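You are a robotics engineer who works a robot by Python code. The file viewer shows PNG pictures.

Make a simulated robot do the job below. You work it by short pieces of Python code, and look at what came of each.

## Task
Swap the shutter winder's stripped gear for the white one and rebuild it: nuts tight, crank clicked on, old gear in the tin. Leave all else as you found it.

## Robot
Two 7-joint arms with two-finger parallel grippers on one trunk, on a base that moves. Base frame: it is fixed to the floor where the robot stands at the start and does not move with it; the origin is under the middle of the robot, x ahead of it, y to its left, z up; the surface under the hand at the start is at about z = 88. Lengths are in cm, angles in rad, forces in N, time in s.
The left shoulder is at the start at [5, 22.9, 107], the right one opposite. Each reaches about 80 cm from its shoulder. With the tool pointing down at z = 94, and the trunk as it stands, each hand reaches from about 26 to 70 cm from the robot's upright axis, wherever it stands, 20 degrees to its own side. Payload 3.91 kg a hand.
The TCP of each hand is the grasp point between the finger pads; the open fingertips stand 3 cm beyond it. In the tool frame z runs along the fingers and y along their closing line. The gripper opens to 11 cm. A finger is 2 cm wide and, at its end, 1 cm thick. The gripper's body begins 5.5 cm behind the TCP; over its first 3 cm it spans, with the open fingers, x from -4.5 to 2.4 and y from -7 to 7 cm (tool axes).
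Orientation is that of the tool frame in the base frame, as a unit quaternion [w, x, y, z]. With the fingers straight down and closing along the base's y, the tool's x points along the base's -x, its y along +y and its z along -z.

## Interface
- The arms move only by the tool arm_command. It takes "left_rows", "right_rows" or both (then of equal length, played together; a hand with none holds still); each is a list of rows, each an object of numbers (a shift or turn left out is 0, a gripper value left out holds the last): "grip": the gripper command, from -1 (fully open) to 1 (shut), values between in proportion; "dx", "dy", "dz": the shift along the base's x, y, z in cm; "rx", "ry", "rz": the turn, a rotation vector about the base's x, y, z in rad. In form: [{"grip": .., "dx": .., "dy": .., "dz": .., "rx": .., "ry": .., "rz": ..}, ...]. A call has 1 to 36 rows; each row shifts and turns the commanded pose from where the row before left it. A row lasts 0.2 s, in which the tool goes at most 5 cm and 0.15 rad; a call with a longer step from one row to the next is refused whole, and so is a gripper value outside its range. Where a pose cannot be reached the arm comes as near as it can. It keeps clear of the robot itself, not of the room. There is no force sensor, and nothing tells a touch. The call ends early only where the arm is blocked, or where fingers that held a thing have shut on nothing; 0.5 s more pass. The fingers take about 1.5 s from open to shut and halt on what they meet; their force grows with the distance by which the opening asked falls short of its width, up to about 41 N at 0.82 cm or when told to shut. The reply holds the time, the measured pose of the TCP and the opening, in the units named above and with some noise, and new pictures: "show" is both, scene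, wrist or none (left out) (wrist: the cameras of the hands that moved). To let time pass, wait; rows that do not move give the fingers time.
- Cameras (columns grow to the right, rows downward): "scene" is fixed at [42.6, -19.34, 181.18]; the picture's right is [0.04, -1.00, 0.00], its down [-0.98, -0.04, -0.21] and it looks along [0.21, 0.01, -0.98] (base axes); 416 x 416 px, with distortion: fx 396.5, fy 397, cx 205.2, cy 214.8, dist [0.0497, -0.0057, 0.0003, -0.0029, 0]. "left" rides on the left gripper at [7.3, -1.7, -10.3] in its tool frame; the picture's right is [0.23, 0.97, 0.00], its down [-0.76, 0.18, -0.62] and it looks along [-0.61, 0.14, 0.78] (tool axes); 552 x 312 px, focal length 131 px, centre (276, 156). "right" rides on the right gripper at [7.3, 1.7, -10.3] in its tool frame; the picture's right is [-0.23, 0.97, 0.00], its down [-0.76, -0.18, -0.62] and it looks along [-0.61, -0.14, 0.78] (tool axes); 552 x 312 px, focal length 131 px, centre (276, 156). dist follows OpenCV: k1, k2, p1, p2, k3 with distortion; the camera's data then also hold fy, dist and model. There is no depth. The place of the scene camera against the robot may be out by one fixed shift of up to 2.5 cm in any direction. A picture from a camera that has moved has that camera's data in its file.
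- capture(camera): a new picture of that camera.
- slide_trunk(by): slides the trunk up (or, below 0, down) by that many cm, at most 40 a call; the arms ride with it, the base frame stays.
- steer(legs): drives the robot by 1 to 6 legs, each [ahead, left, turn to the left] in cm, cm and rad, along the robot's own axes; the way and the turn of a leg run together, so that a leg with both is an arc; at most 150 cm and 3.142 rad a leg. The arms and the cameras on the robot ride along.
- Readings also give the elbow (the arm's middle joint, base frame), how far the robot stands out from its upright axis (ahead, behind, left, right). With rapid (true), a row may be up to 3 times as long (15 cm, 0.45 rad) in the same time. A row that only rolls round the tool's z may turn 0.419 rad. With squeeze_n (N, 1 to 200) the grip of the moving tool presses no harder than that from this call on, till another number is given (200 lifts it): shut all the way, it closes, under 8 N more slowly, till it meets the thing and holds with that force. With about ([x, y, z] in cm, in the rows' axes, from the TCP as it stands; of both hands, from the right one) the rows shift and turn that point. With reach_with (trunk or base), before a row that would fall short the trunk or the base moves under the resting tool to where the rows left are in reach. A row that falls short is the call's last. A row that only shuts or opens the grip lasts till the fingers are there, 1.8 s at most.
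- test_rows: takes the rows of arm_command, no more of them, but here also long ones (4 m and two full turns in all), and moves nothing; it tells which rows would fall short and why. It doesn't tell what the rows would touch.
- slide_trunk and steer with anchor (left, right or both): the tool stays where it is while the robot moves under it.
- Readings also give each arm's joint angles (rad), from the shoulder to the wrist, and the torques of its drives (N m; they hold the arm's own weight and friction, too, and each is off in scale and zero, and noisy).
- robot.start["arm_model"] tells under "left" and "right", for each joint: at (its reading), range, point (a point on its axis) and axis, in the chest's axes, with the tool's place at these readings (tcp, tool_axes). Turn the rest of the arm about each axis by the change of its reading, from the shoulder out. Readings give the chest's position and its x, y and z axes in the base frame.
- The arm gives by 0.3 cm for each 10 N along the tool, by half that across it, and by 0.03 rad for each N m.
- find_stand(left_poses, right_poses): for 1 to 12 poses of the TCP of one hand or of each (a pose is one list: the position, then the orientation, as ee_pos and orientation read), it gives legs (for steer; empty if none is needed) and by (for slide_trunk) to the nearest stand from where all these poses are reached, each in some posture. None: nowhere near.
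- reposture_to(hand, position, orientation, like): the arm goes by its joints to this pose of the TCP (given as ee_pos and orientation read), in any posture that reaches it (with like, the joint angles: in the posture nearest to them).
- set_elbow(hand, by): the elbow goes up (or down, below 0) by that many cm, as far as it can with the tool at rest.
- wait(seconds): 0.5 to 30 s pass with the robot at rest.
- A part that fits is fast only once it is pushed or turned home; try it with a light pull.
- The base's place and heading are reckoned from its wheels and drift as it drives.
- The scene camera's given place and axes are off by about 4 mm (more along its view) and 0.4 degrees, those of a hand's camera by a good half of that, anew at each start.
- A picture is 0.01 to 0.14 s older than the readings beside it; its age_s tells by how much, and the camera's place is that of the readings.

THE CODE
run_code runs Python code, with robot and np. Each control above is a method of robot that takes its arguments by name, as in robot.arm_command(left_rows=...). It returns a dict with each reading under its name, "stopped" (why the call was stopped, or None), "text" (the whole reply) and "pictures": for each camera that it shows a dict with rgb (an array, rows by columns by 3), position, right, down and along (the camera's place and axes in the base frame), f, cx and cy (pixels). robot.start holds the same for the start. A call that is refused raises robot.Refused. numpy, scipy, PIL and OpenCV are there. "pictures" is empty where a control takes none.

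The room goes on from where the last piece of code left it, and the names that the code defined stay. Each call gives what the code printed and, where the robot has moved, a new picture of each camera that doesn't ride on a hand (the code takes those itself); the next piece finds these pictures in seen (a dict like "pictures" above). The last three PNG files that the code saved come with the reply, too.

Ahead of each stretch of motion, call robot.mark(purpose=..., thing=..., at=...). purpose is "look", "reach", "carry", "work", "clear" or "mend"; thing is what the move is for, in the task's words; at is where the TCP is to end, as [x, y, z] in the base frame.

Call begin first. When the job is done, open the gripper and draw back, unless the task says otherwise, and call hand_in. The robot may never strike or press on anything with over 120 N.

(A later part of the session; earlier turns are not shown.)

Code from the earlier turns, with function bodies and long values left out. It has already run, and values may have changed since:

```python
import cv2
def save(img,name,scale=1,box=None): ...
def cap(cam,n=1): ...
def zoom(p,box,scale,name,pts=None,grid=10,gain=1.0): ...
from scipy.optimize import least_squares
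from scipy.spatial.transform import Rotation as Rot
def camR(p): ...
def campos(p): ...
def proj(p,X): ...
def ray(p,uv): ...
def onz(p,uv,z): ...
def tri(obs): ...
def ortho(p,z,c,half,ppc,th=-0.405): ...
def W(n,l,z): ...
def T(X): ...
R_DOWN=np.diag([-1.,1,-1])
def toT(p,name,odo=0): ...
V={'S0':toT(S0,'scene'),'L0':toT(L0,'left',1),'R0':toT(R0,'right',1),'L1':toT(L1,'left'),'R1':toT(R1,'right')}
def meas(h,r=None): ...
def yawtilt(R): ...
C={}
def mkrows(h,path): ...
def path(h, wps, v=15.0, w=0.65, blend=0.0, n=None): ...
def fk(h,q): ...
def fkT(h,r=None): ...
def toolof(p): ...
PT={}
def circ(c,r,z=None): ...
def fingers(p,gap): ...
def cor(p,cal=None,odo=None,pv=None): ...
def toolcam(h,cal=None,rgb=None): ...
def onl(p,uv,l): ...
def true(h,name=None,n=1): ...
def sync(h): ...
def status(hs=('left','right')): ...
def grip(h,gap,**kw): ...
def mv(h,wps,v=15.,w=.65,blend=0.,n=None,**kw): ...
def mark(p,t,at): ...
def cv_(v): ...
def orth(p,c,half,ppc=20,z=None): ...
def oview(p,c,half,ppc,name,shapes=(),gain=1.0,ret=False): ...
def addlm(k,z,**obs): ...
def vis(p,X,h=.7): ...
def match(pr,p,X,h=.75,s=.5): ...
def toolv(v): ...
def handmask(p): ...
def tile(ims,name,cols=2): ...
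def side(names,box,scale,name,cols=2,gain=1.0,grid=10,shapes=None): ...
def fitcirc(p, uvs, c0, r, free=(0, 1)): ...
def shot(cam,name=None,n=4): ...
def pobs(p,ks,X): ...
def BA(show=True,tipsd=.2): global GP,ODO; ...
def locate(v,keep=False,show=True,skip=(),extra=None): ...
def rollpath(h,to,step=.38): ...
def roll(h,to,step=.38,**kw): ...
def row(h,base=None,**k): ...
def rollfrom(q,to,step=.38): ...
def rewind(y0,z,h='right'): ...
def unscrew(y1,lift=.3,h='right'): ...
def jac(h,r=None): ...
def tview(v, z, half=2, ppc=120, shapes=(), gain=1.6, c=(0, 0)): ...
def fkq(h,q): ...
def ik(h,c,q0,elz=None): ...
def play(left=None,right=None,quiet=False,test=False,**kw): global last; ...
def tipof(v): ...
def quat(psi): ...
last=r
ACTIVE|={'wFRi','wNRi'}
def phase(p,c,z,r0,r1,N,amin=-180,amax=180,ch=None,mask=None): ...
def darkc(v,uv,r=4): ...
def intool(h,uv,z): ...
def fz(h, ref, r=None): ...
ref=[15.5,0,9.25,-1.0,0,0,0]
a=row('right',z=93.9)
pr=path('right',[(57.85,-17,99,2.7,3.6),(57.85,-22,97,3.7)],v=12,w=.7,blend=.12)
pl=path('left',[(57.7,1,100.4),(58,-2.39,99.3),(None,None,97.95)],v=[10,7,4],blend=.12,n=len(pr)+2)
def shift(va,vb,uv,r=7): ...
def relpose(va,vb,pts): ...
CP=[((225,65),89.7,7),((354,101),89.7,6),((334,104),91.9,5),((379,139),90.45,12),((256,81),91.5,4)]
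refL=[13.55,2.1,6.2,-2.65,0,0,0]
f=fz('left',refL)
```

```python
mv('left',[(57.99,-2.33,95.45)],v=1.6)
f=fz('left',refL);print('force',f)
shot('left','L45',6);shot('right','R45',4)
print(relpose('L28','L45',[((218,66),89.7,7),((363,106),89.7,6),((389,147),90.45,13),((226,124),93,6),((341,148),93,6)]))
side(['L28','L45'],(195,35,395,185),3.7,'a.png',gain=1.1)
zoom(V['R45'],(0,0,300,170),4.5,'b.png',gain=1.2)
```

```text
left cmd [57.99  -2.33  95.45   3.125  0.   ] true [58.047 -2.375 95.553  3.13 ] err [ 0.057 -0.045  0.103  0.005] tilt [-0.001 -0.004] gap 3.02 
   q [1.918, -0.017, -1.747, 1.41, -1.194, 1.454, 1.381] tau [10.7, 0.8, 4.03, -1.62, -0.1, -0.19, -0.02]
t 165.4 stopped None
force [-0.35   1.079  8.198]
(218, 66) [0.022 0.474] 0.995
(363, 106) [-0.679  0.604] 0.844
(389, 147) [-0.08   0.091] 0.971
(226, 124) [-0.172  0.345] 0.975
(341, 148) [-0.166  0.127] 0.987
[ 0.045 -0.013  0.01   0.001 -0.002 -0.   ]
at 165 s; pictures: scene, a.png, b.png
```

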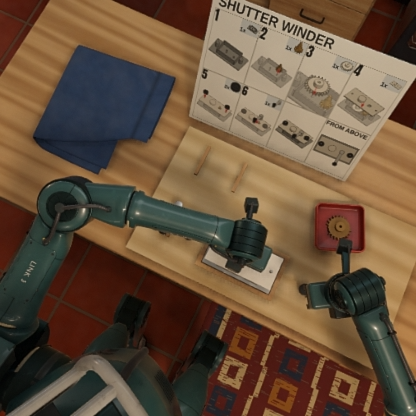

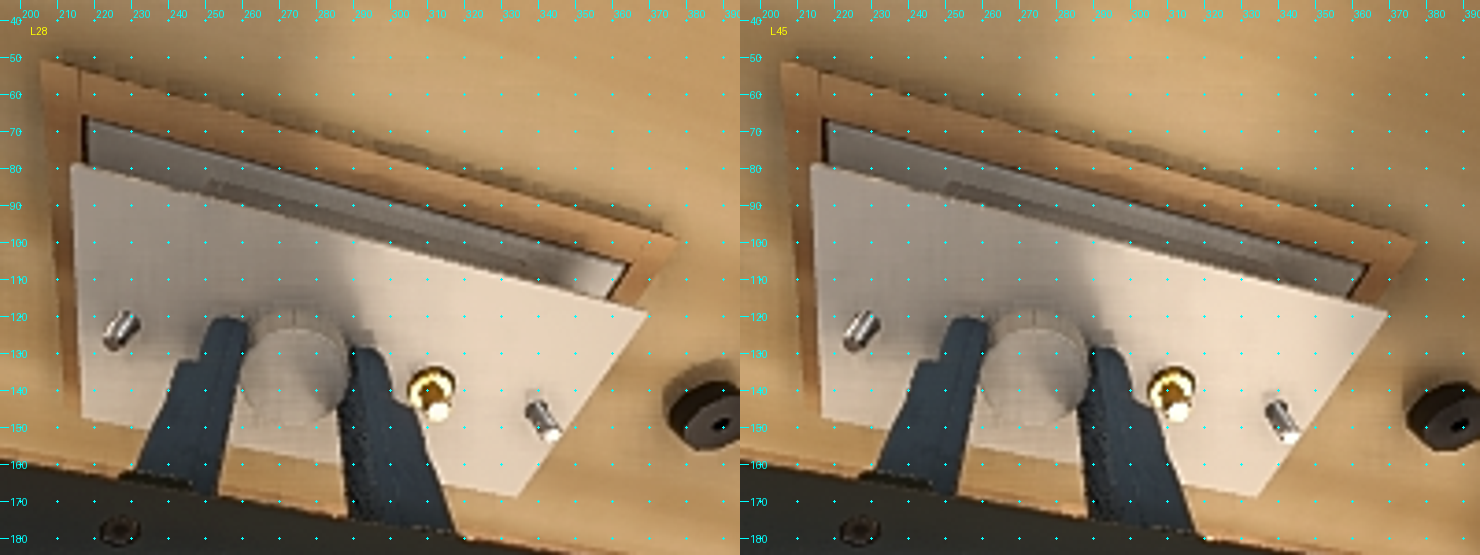

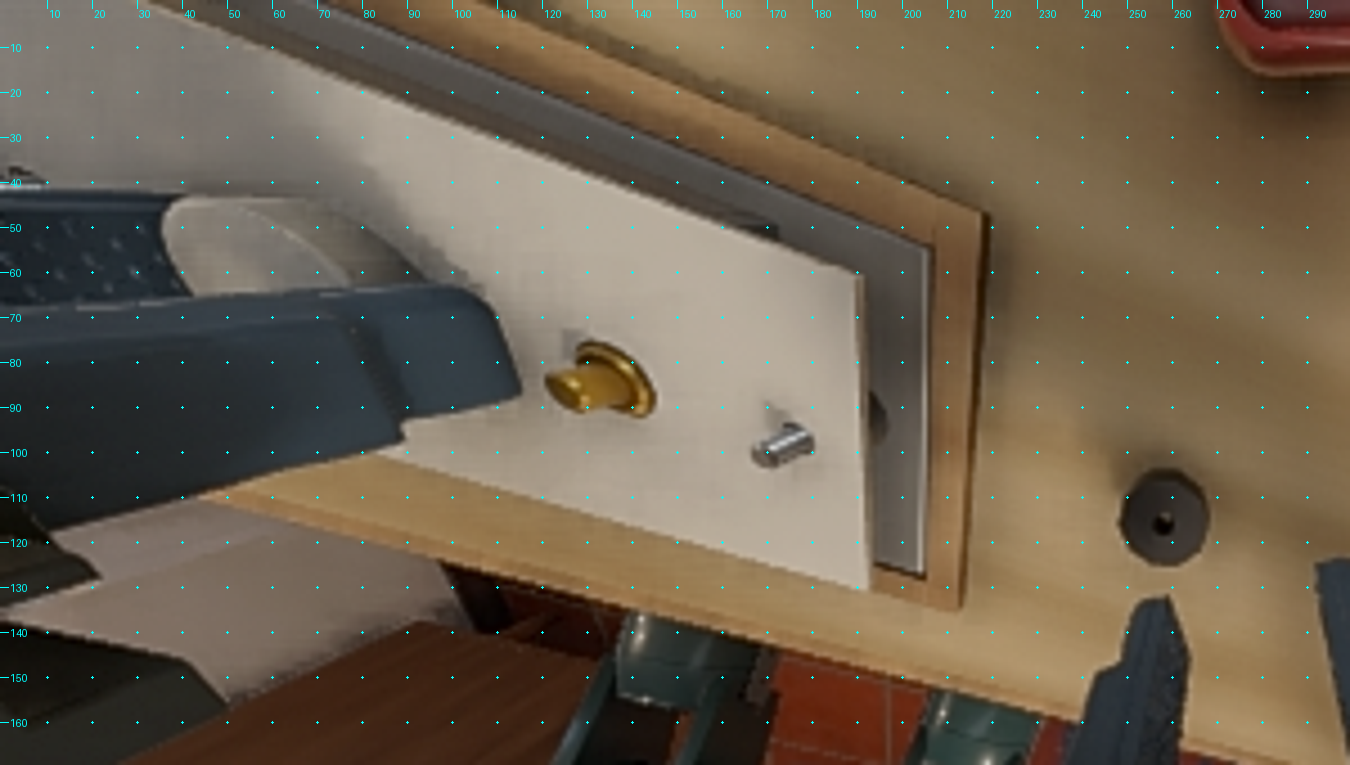

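```python
ACTIVE|={'covNL','covNR','covFL','covFR','hole','knob'};ACTIVE-={'wFRi','wNRi','gear'}
mark('clear','cover',(58,-2.39,98))
a=row('left',z=95.7);play(left=[a,row('left',a,g=4.2)],quiet=True)
mark('reach','left nut',(58.04,9.79,92.4))
mv('left',[(None,None,97.8),(58.05,-1,98.4,3.25),(58.1,8.5,98.2,4.35,3.8),(58.1,9.79,96,4.45),(None,None,92.42)],v=[7,8,10,8,5],w=.7,blend=.1)
shot('left','L46');print(intool('left',darkc('L46',(274,138)),1.9),intool('left',darkc('L24',(274,138)),1.9),intool('left',darkc('LA5',(274,138)),1.9))
side(['L25','L46'],(175,55,375,185),3.7,'a.png',gain=1.3)
```

```text
left cmd [58.1   9.79 92.42  4.45  3.8 ] true [58.013  9.737 92.227  4.447] err [-0.087 -0.053 -0.193 -0.003] tilt [ 0.003 -0.001] gap 3.95 
   q [2.054, 0.309, -1.997, 1.773, -1.152, 1.243, 2.618] tau [12.38, 0.68, 5.69, -2.17, -0.04, -0.08, 0.09]
t 169.9 stopped None
[-0.046  0.07   1.9  ] [-0.052 -0.007  1.9  ] [-0.048 -0.007  1.9  ]
at 170 s; pictures: scene, a.png
```

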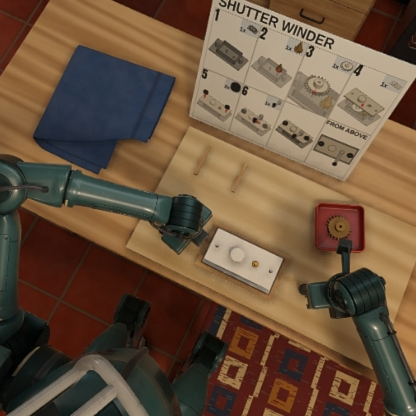

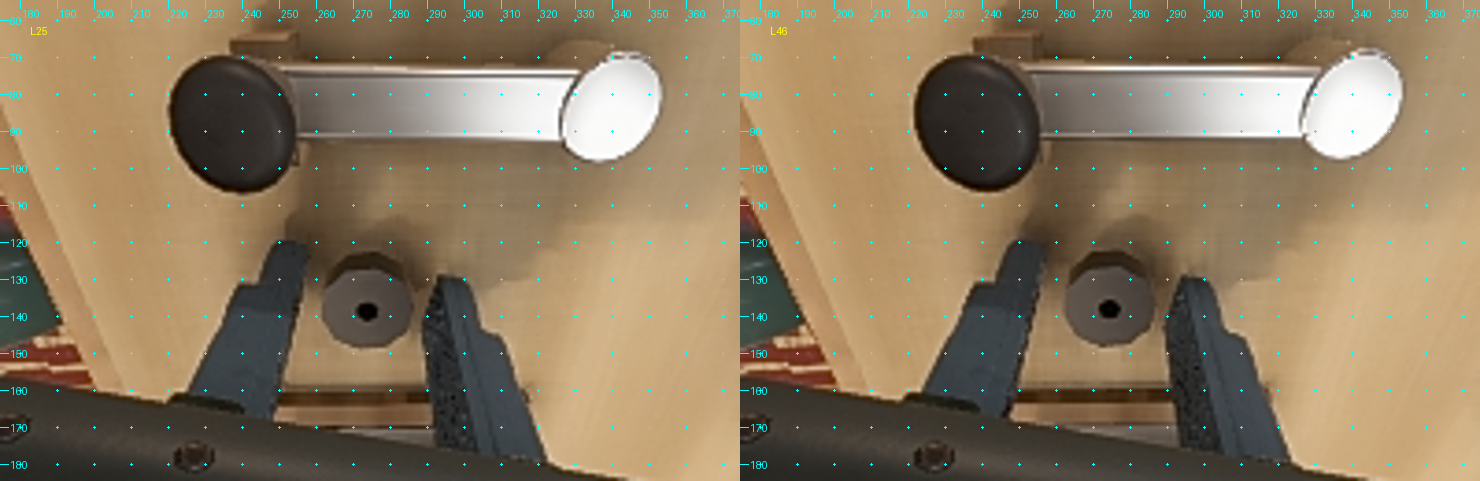

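```python
grip('left',0,quiet=True);print(last['left_finger_gap'])
mark('carry','left nut',(58.06,2.6,96.2))
mv('left',[(None,None,96.8),(58.1,8.3,98.4),(58.1,3.2,98.4,4.5),(58.1,2.65,98.0),(None,None,97.5)],v=[9,8,10,5,3],blend=.1)
shot('left','L47',6);shot('right','R47',4);locate('L47')
print(intool('left',darkc('L47',(274,138)),1.9));locate('LA5');locate('LA4');locate('LA1')
side(['LA5','L47'],(225,85,325,165),7,'a.png',gain=1.4,shapes=[circ(PT['tipA'],.3),circ(PT['tipA'],.3,92.35)])
zoom(V['R47'],(0,0,200,140),6,'b.png',gain=1.2)
```

```text
2.57
left cmd [58.1   2.65 97.5   4.5   0.  ] true [58.133  2.76  97.349  4.502] err [ 0.033  0.11  -0.151  0.002] tilt [ 0.003 -0.004] gap 2.57 
   q [2.096, 0.11, -1.899, 1.555, -1.033, 1.346, 2.674] tau [12.38, 1.56, 5.8, -2.9, -0.02, -0.12, 0.11]
t 173.0 stopped None
L47 6 lm {'covNL': [0.5, 0.6]} pv [-0.031  0.029  0.085] -> tip [58.103  2.686 97.299  4.502] tip-cmd [ 0.003  0.036 -0.201  0.002]
[-0.067  0.009  1.9  ]
LA5 6 lm {} pv [-0.092  0.018  0.037] -> tip [58.071  2.667 96.336  4.505] tip-cmd [-0.029  0.017 -0.194  0.005]
LA4 6 lm {'covFL': [-0.0, -0.6]} pv [ 0.038 -0.159  0.019] -> tip [58.057  2.699 96.012  4.504] tip-cmd [-0.043  0.049 -0.428  0.004]
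LA1 3 lm {} pv [-0.047  0.03  -0.1  ] -> tip [58.05   2.667 95.675 -1.775] tip-cmd [0. 0. 0. 0.]
at 173 s; pictures: scene, a.png, b.png
```

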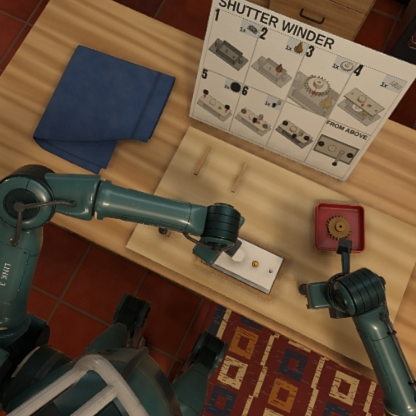

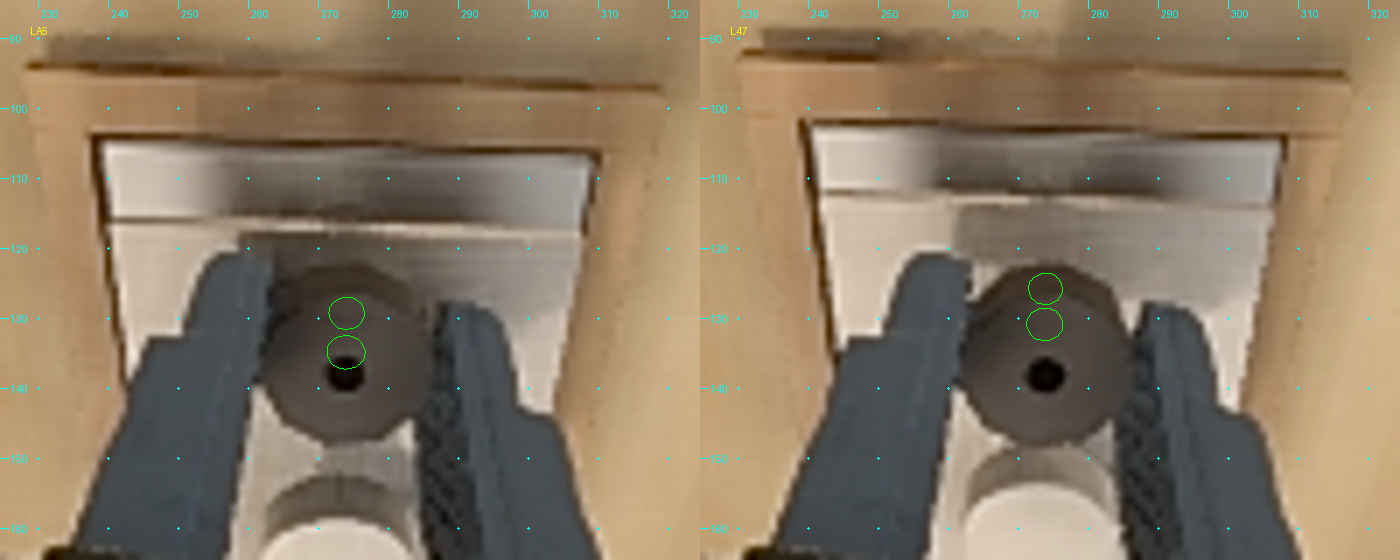

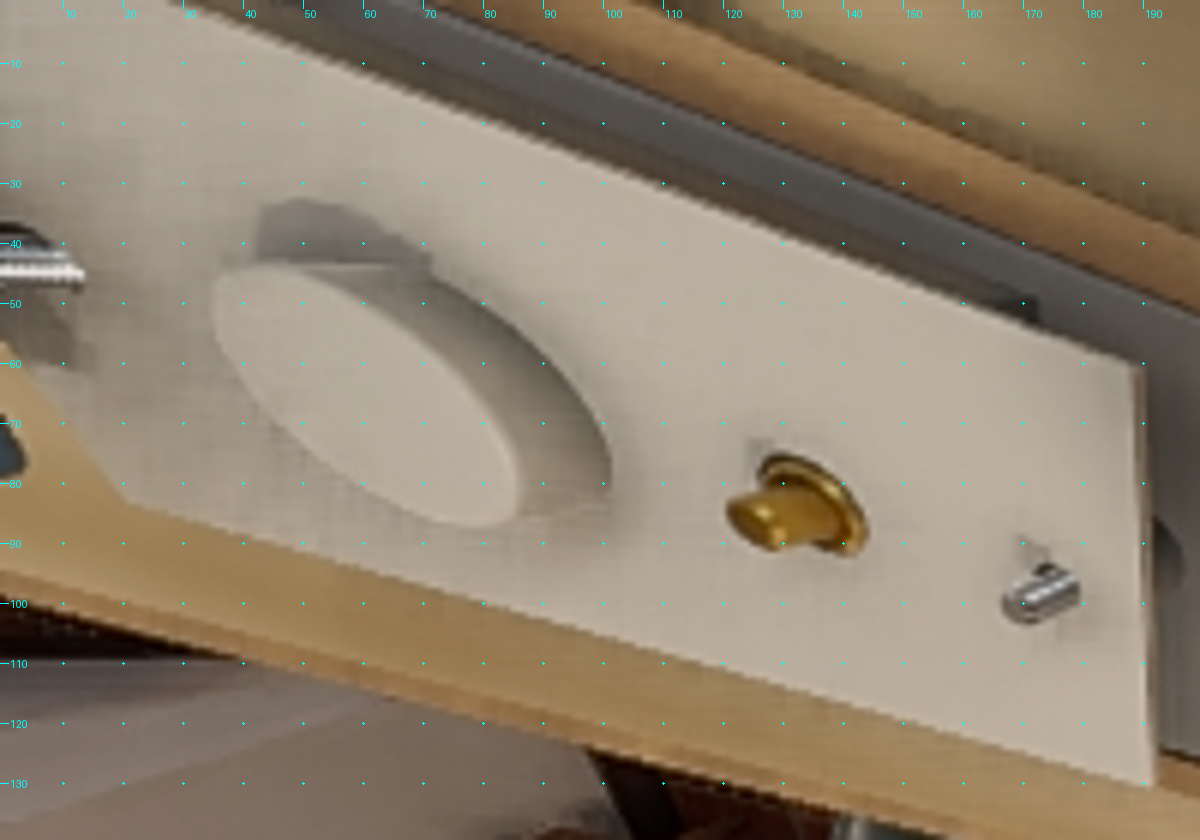

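```python
refA=[13.2,1.8,5.7,-2.85,0,0,0]
mv('left',[(58.07,2.63,97.3),(None,None,96.6)],v=1.3);f=fz('left',refA);print('force',f)
if f[2]<5:
    mark('work','left nut',(58.06,2.6,95.8))
    mv('left',[(None,None,96.05)],v=1.3);f=fz('left',refA);print('force',f)
    shot('left','L48');locate('L48')
    roll('left',-1.155,.33);print('force',fz('left',refA))
    shot('left','L49');locate('L49')
    side(['L48','L49','LA4','L23'],(225,85,325,165),7,'a.png',gain=1.4)
```

```text
left cmd [58.07  2.63 96.6   4.5   0.  ] true [58.025  2.538 96.584  4.502] err [-0.045 -0.092 -0.016  0.002] tilt [ 0.004 -0.004] gap 2.57 
   q [2.086, 0.108, -1.909, 1.566, -1.044, 1.328, 2.683] tau [12.85, 1.46, 5.63, -2.48, 0.04, 0.0, 0.07]
t 174.3 stopped None
force [0.404 0.182 0.894]
left cmd [58.07  2.63 96.05  4.5   0.  ] true [57.967  2.577 96.068  4.501] err [-0.103 -0.053  0.018  0.001] tilt [ 0.003 -0.004] gap 2.57 
   q [2.079, 0.106, -1.915, 1.567, -1.049, 1.319, 2.684] tau [12.4, 1.88, 4.93, -2.03, -0.06, -0.15, 0.19]
t 175.2 stopped None
force [-0.355  0.238  2.647]
L48 6 lm {'covFL': [-0.2, 1.4]} pv [ 0.037 -0.039 -0.009] -> tip [58.007  2.625 96.044  4.501] tip-cmd [-0.063 -0.005 -0.006  0.001]
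left cmd [58.07   2.63  96.05  -1.155  0.   ] true [58.117  2.644 95.975 -1.15 ] err [ 0.047  0.014 -0.075  0.005] tilt [ 0.003 -0.002] gap 2.57 
   q [1.709, 0.152, -1.482, 1.567, -1.438, 1.677, -2.845] tau [13.74, 0.11, 7.24, -1.15, -0.19, 0.11, -0.04]
t 179.4 stopped None
force [ 1.321  0.925 -2.511]
L49 3 lm {} pv [-0.049 -0.015 -0.059] -> tip [58.043  2.655 96.01  -1.15 ] tip-cmd [-0.027  0.025 -0.04   0.005]
at 179 s; pictures: scene, a.png
```

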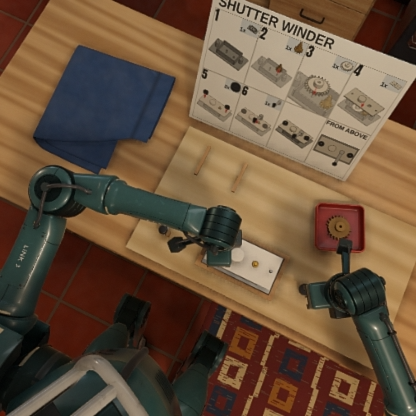

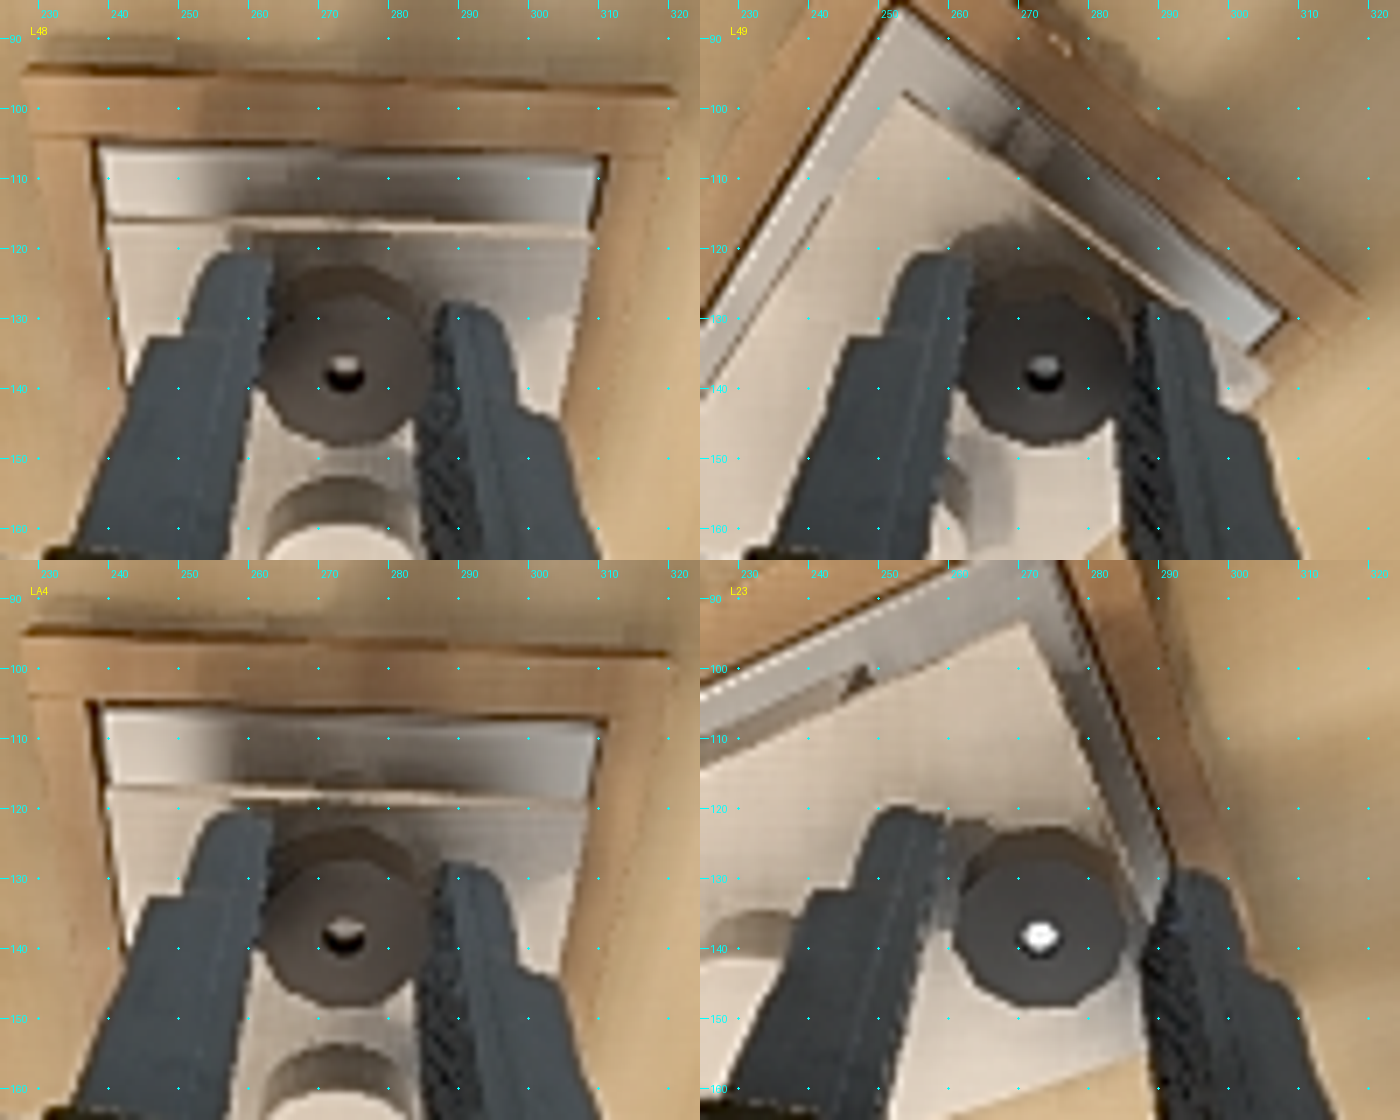

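```python
t0=list(last['left_joint torques'])
mv('left',[(None,None,96.33)],v=2);print('force',fz('left',t0))
shot('left','L50');locate('L50')
side(['L49','L50'],(225,85,325,165),7,'a.png',gain=1.4)
```

```text
left cmd [58.07   2.63  96.33  -1.155  0.   ] true [58.135  2.642 95.98  -1.149] err [ 0.065  0.012 -0.35   0.006] tilt [ 0.003 -0.001] gap 2.57 
   q [1.709, 0.152, -1.482, 1.569, -1.436, 1.679, -2.843] tau [16.81, 1.49, 8.59, -1.04, -0.08, -0.03, 0.13]
t 180.0 stopped None
force [-0.139 -0.484 -6.779]
L50 4 lm {} pv [-0.044 -0.024 -0.051] -> tip [58.062  2.656 96.002 -1.149] tip-cmd [-0.008  0.026 -0.328  0.006]
at 180 s; pictures: scene, a.png
```

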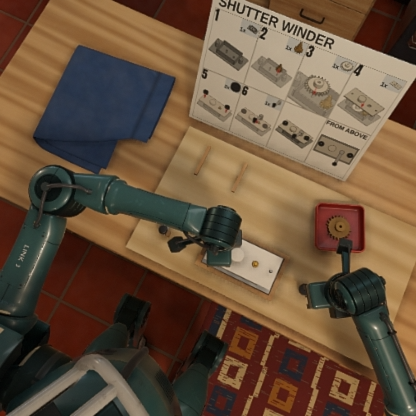

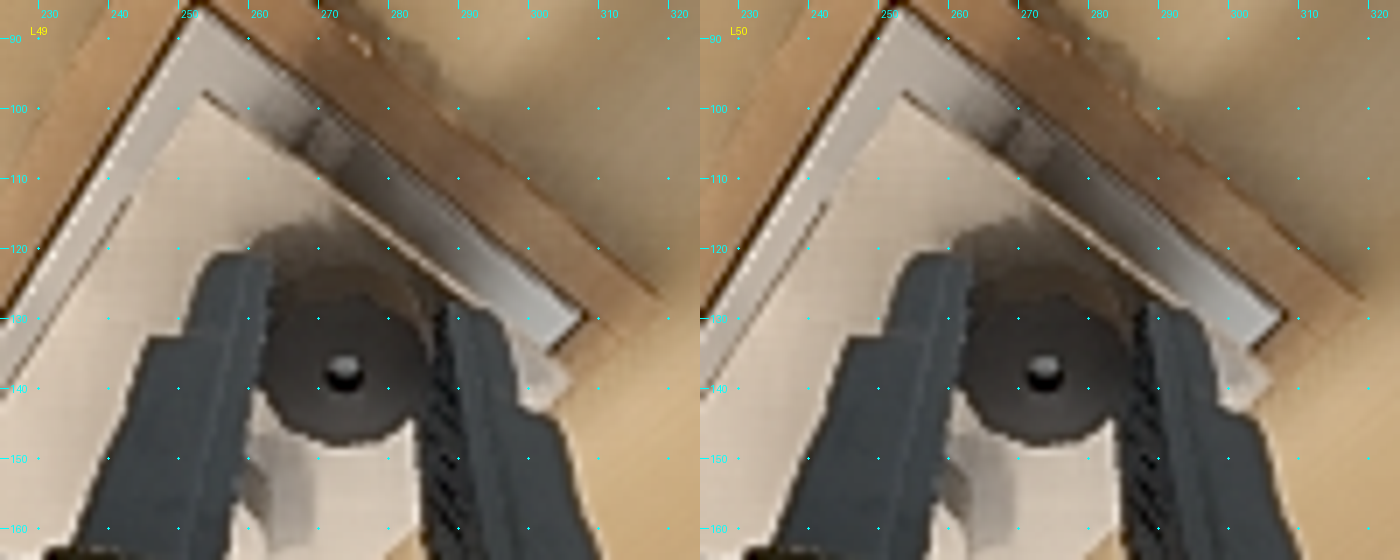

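```python
def screw(y1,h,dz=-.08,step=.38,**kw):
    a=row(h,g=0);b=row(h,a,z=a[2]+dz,y=a[3]-.12)
    play(**{h:[a,b]+rollfrom(b,y1,step)},quiet=True,**kw)
def tq(h):
    x,_=true(h);print(h,'yaw %.3f lag %.3f z %.2f gap %.2f'%(C[h][3],x[3]-C[h][3],x[2],last[h+'_finger_gap']),'tau',last[h+'_joint torques']);return last[h+'_joint torques'][6]
zs=[96.08,96.0,95.92]
for k in range(3):
    rewind(4.5,zs[k],'left');screw(-1.155,'left');t7=tq('left');shot('left','LS%d'%k);locate('LS%d'%k)
    if abs(t7)>.25: break
side(['L49']+['LS%d'%i for i in range(k+1)],(225,85,325,165),7,'a.png',gain=1.4)
```

```text
left yaw -1.155 lag -0.002 z 95.86 gap 2.58 tau [13.18, 0.21, 6.64, -0.99, 0.14, -0.11, 0.01]
LS0 3 lm {'frFL': [0.6, 0.2]} pv [ 0.052 -0.014 -0.032] -> tip [58.064  2.6   95.876 -1.157] tip-cmd [-0.006 -0.03  -0.124 -0.002]
left yaw -1.155 lag 0.001 z 95.84 gap 2.57 tau [13.77, 0.03, 7.24, -0.57, 0.07, 0.04, 0.03]
LS1 4 lm {} pv [-0.005 -0.007  0.074] -> tip [58.062  2.7   95.78  -1.154] tip-cmd [-0.008  0.07  -0.14   0.001]
left yaw -1.155 lag 0.001 z 95.64 gap 2.58 tau [12.51, -0.49, 6.46, -0.48, 0.04, 0.12, 0.05]
LS2 3 lm {} pv [-0.012  0.016 -0.021] -> tip [58.062  2.633 95.669 -1.154] tip-cmd [-0.008  0.003 -0.171  0.001]
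at 205 s; pictures: scene, a.png
```

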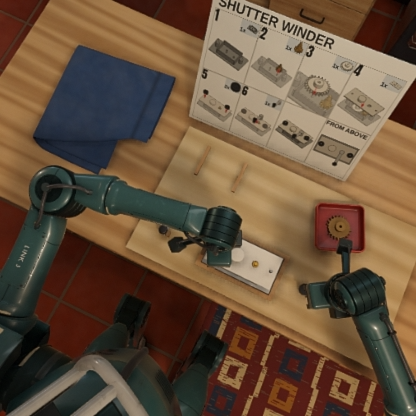

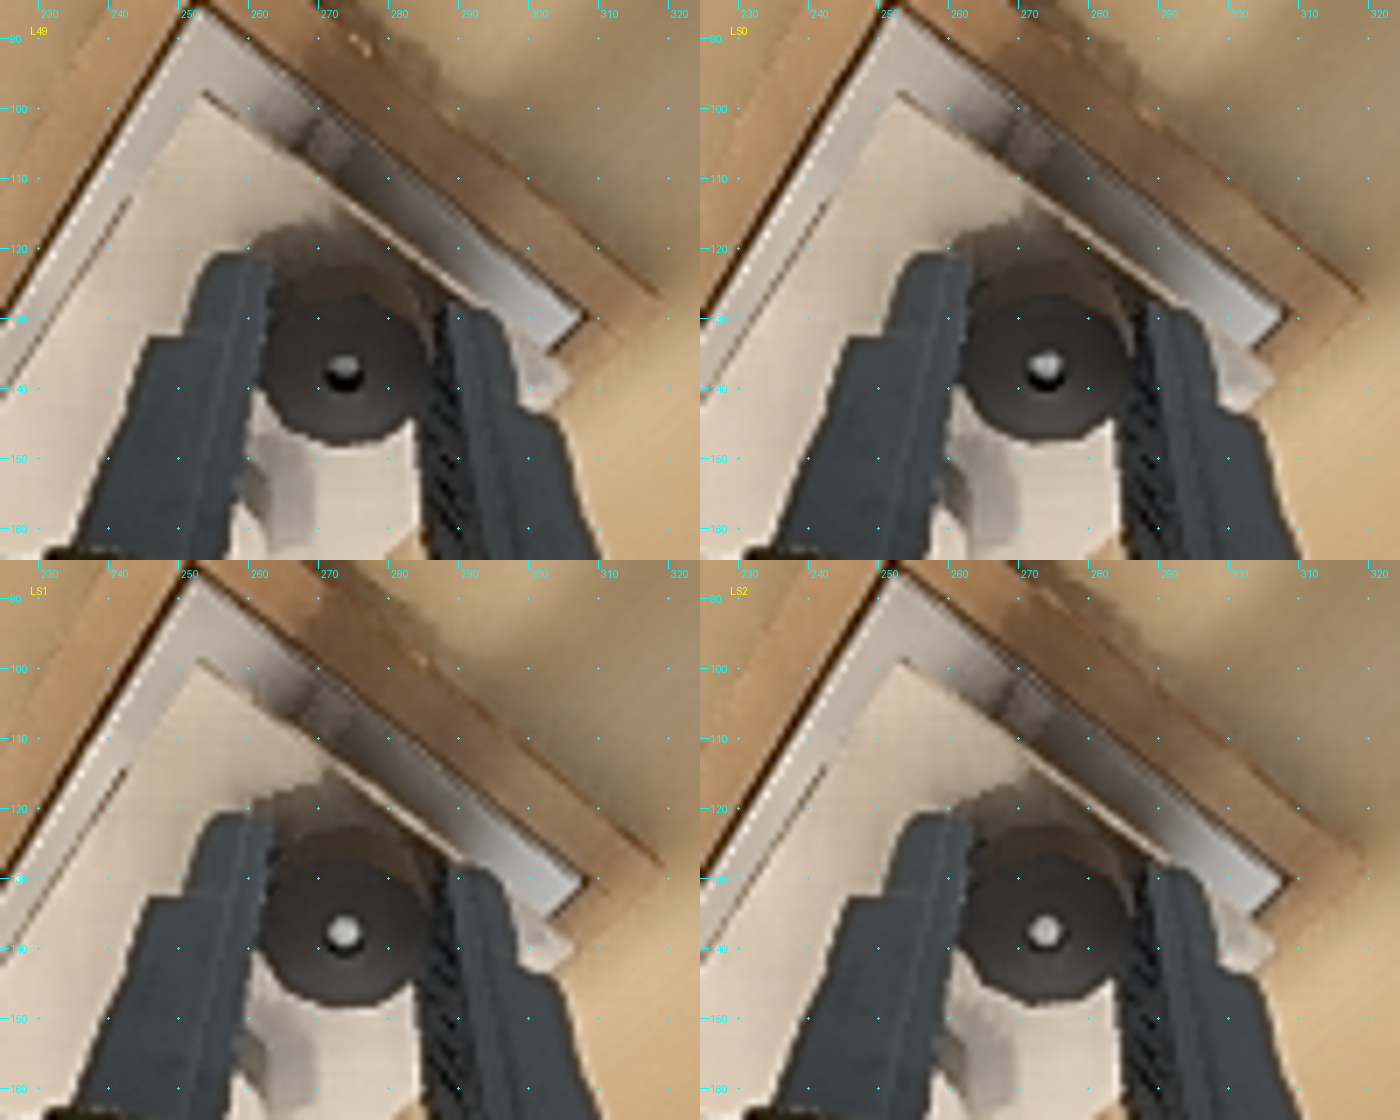

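```python
rewind(4.5,95.88,'left')
a=row('left',g=0);play(left=[a,row('left',a,z=95.83,y=4.38)],quiet=True,squeeze_n=25);tq('left');g0=last['left_finger_gap']
while C['left'][3]>-.8:
    y=C['left'][3];play(left=[row('left',y=y-.2),row('left',y=y-.4)],quiet=True);t7=tq('left')
    if t7<-.12 or last['left_finger_gap']>g0+.04: break
shot('left','L51');locate('L51')
side(['L23','L51'],(225,85,325,165),7,'a.png',gain=1.4)
```

```text
left yaw 4.380 lag 0.006 z 95.87 gap 2.59 tau [11.64, 1.88, 5.57, -2.5, -0.09, 0.03, -0.01]
left yaw 3.980 lag 0.005 z 95.76 gap 2.59 tau [12.44, 1.19, 5.72, -2.74, -0.17, -0.36, 0.03]
left yaw 3.580 lag -0.001 z 95.74 gap 2.59 tau [12.91, 1.62, 6.55, -2.47, -0.08, 0.05, 0.03]
left yaw 3.180 lag 0.001 z 95.77 gap 2.59 tau [12.77, 2.24, 5.66, -2.71, -0.53, 0.13, -0.01]
left yaw 2.780 lag 0.006 z 95.79 gap 2.59 tau [12.29, 1.5, 6.07, -1.88, -0.08, 0.07, -0.01]
left yaw 2.380 lag -0.000 z 95.68 gap 2.59 tau [13.18, 1.66, 6.46, -1.59, -0.12, 0.13, 0.01]
left yaw 1.980 lag 0.009 z 95.74 gap 2.59 tau [11.99, 0.85, 6.34, -0.92, -0.04, -0.07, -0.06]
left yaw 1.580 lag 0.000 z 95.72 gap 2.56 tau [13.12, 0.9, 6.8, -1.46, -0.01, 0.03, -0.08]
left yaw 1.180 lag 0.012 z 95.78 gap 2.52 tau [13.51, 0.66, 6.65, -1.23, 0.16, 0.01, -0.42]
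L51 1 lm {} pv [ 0.003 -0.259 -0.15 ] -> tip [58.026  2.503 95.728  1.192] tip-cmd [-0.044 -0.127 -0.102  0.012]
at 217 s; pictures: scene, a.png
```

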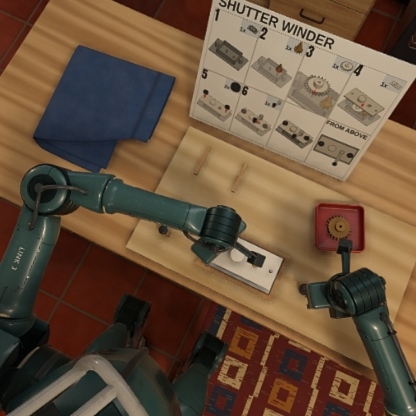

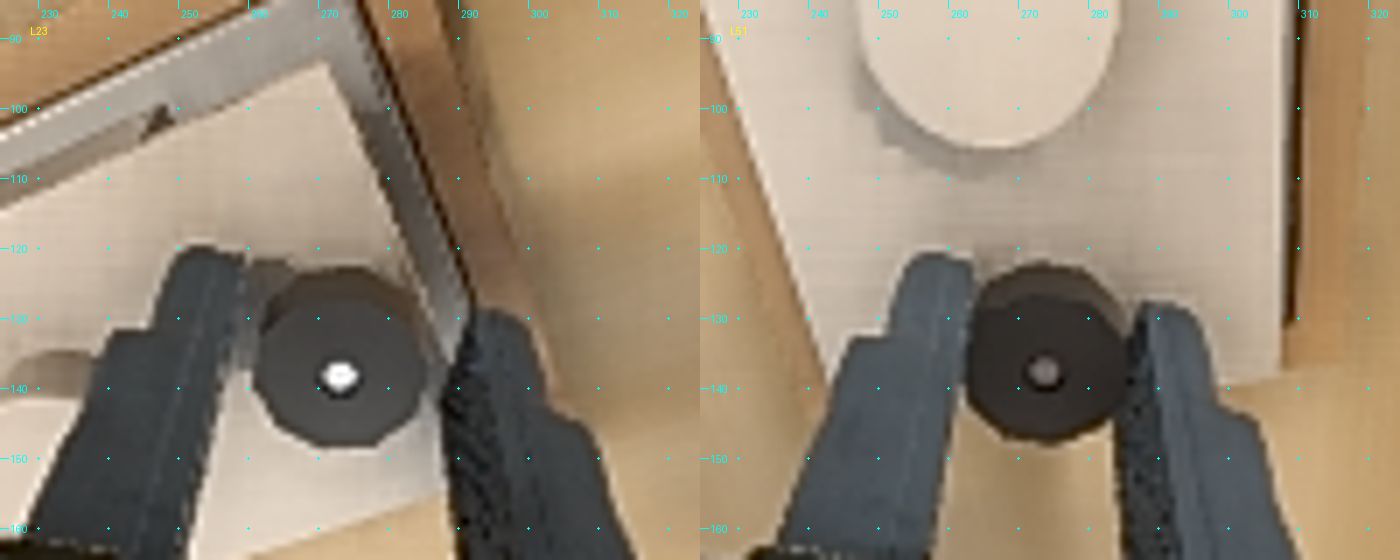

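```python
def deca(c,ang,r=1.36):
    a=ang+np.arange(11)*np.pi/5;return np.stack([c[0]+r*np.cos(a),c[1]+r*np.sin(a),0*a+c[2]],1)
shot('left','L51',12);locate('L51',show=False)
def nutang(v,z=1.9,c=(0,0)):
    p=dict(toolcam(V[v]['cam'],rgb=V[v]['rgb']))
    for k in('position','right','down','along'): p[k]=R_DOWN@p[k]
    a=np.radians(np.arange(-50,52,1.));rs=np.linspace(1.0,1.75,76)
    X=np.stack([c[0]+rs[:,None]*np.cos(a),c[1]+rs[:,None]*np.sin(a),np.full((76,len(a)),-z)],-1);uv=proj(p,X).astype(np.float32)
    s=cv2.remap(p['rgb'].astype(np.float32),uv[...,0],uv[...,1],cv2.INTER_CUBIC).sum(2);g=np.clip(np.diff(s,axis=0),0,None)**2;r=(g*rs[1:,None]).sum(0)/g.sum(0)
    A=np.stack([np.cos(10*a),np.sin(10*a),a*0+1,np.cos(a),np.sin(a)],1);k=np.linalg.lstsq(A,r,rcond=None)[0]
    return round(np.degrees(np.arctan2(k[1],k[0]))/10,1),round(np.hypot(k[0],k[1]),3)
for v in('L23','LA1','L49','LS0','LS1','LS2','L51'):print(v,nutang(v))
tile([tview(v,1.9,shapes=[deca((0,0,-1.9),0,1.5)]) for v in('L23','LS2','L51')],'a.png',3)
```

```text
L23 (np.float64(-4.1), np.float64(0.024))
LA1 (np.float64(0.7), np.float64(0.021))
L49 (np.float64(5.7), np.float64(0.021))
LS0 (np.float64(1.8), np.float64(0.024))
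LS1 (np.float64(1.1), np.float64(0.015))
LS2 (np.float64(3.3), np.float64(0.036))
L51 (np.float64(-16.6), np.float64(0.034))
at 217 s; pictures: a.png
```

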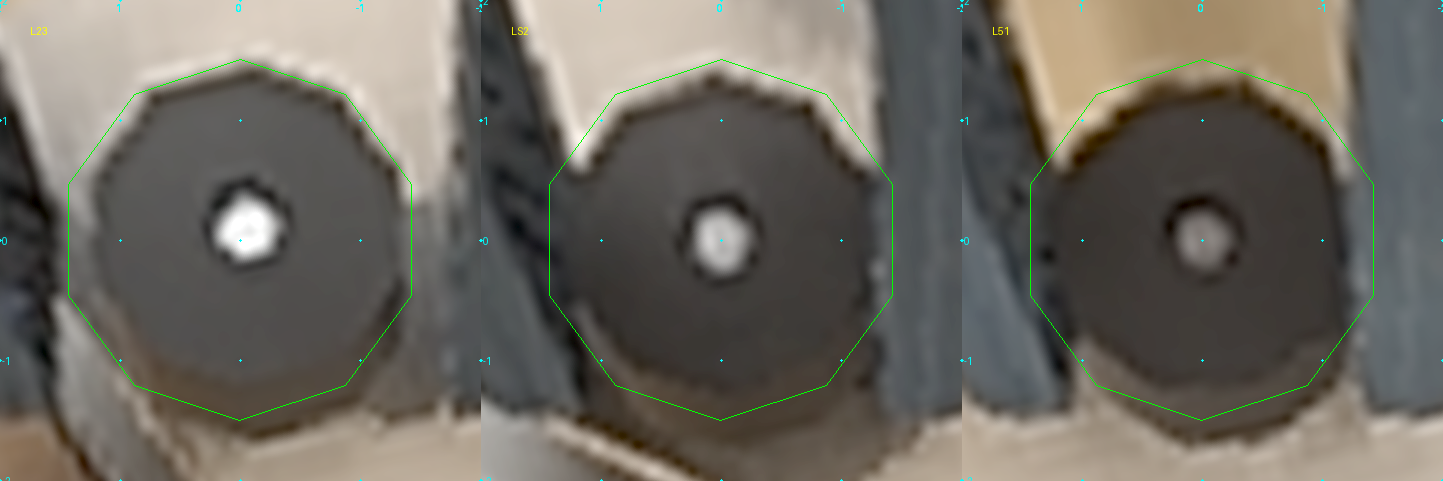

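```python
y=C['left'][3];play(left=[row('left'),row('left',y=y-.07),row('left',y=y-.14)],quiet=True,squeeze_n=200);tq('left')
shot('left','L52',12);print(nutang('L52'))
y=C['left'][3];play(left=[row('left',y=y-.07),row('left',y=y-.14)],quiet=True);tq('left')
shot('left','L53',12);print(nutang('L53'));shot('right','R53')
tile([tview(v,1.9,shapes=[deca((0,0,-1.9),0,1.5)]) for v in('L51','L52','L53')],'a.png',3)
side(['R47','R53'],(0,0,230,140),3.2,'b.png')
```

```text
left yaw 1.040 lag 0.019 z 95.83 gap 2.46 tau [12.71, 0.13, 6.43, -0.16, -0.12, -0.2, -0.51]
(np.float64(-16.1), np.float64(0.03))
left yaw 0.900 lag 0.024 z 95.77 gap 2.47 tau [13.54, -0.39, 7.22, -1.01, -0.32, -0.36, -0.56]
(np.float64(-16.9), np.float64(0.031))
at 219 s; pictures: scene, a.png, b.png
```

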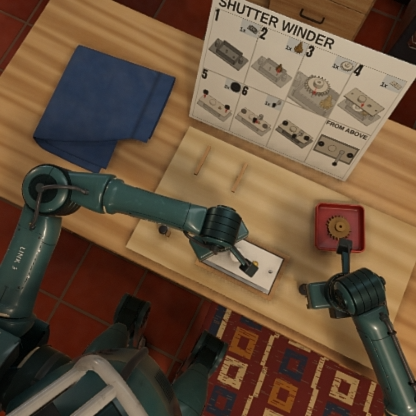

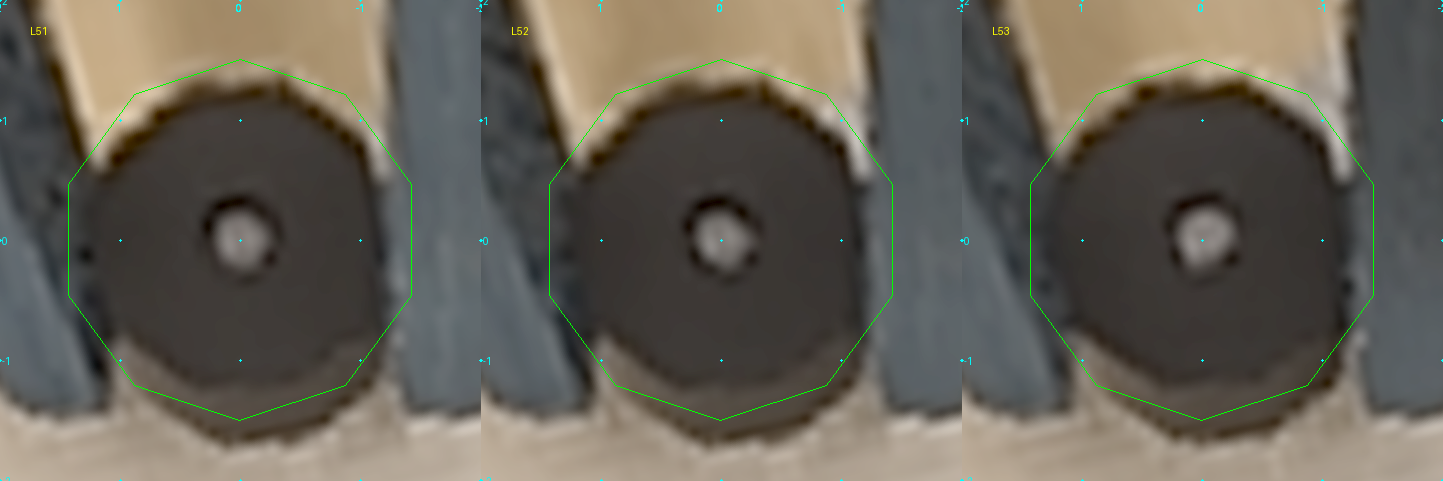

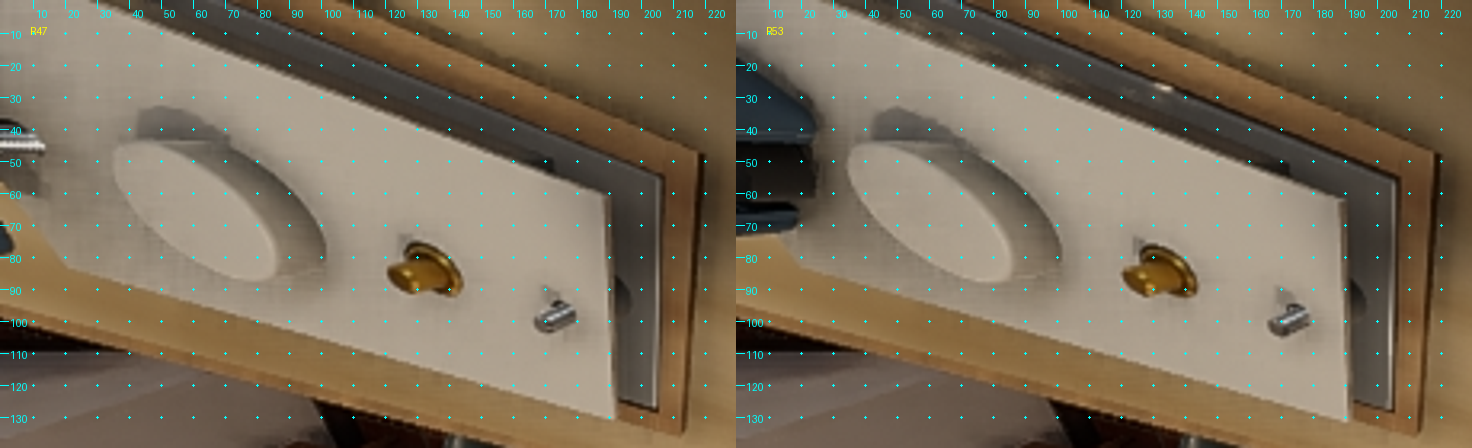

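```python
mark('clear','left nut',(58.06,2.6,98))
grip('left',3.6,quiet=True);shot('left','L54',6);print(nutang('L54'))
mark('reach','right nut',(57.81,-19.34,92.35))
pl=path('left',[(None,None,98.3),(59,5,98.8,.75),(63.2,14.95,98.3,-.022)],v=[7,9,11],blend=.12)
pr=path('right',[(57.88,-19.3,95,3.75),(None,None,92.28)],v=[5,3],blend=.12)
play(pl,pr)
shot('right','R55');shot('left','L55',6);locate('R55');locate('L55')
print(intool('right',darkc('R55',(277,140)),1.9),nutang('R55'))
side(['R20','R55'],(175,55,375,185),3.7,'a.png',gain=1.3)
zoom(V['L55'],(20,0,350,170),4.3,'b.png')
```

```text
(np.float64(-10.2), np.float64(0.022))
left cmd [63.2   14.95  98.3   -0.022  3.6  ] true [63.154 14.871 98.155 -0.022] err [-0.046 -0.079 -0.145 -0.   ] tilt [-0.003 -0.001] gap 3.58 
   q [1.759, 0.468, -1.503, 1.602, -1.393, 1.716, -1.991] tau [14.51, 0.14, 6.62, -0.94, -0.01, 0.15, 0.03]
right cmd [ 57.88 -19.3   92.28   3.75   3.6 ] true [ 57.931 -19.407  92.405   3.752] err [ 0.051 -0.107  0.125  0.002] tilt [-0.003 -0.001] gap 3.55 
   q [1.536, 1.016, -1.389, 1.951, 1.613, -1.721, -2.829] tau [12.72, 0.15, 9.23, -0.12, 0.02, -0.03, -0.02]
t 221.9 stopped None
R55 3 lm {'frNR': [-0.4, 1.9]} pv [ 0.008 -0.12  -0.018] -> tip [ 58.036 -19.372  92.34    3.751] tip-cmd [ 0.156 -0.072  0.06   0.001]
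L55 3 lm {} pv [-0.027 -0.058 -0.007] -> tip [63.104 14.839 98.121 -0.025] tip-cmd [-0.096 -0.111 -0.179 -0.003]
[-0.184 -0.058  1.9  ] (np.float64(0.6), np.float64(0.011))
at 222 s; pictures: scene, a.png, b.png
```

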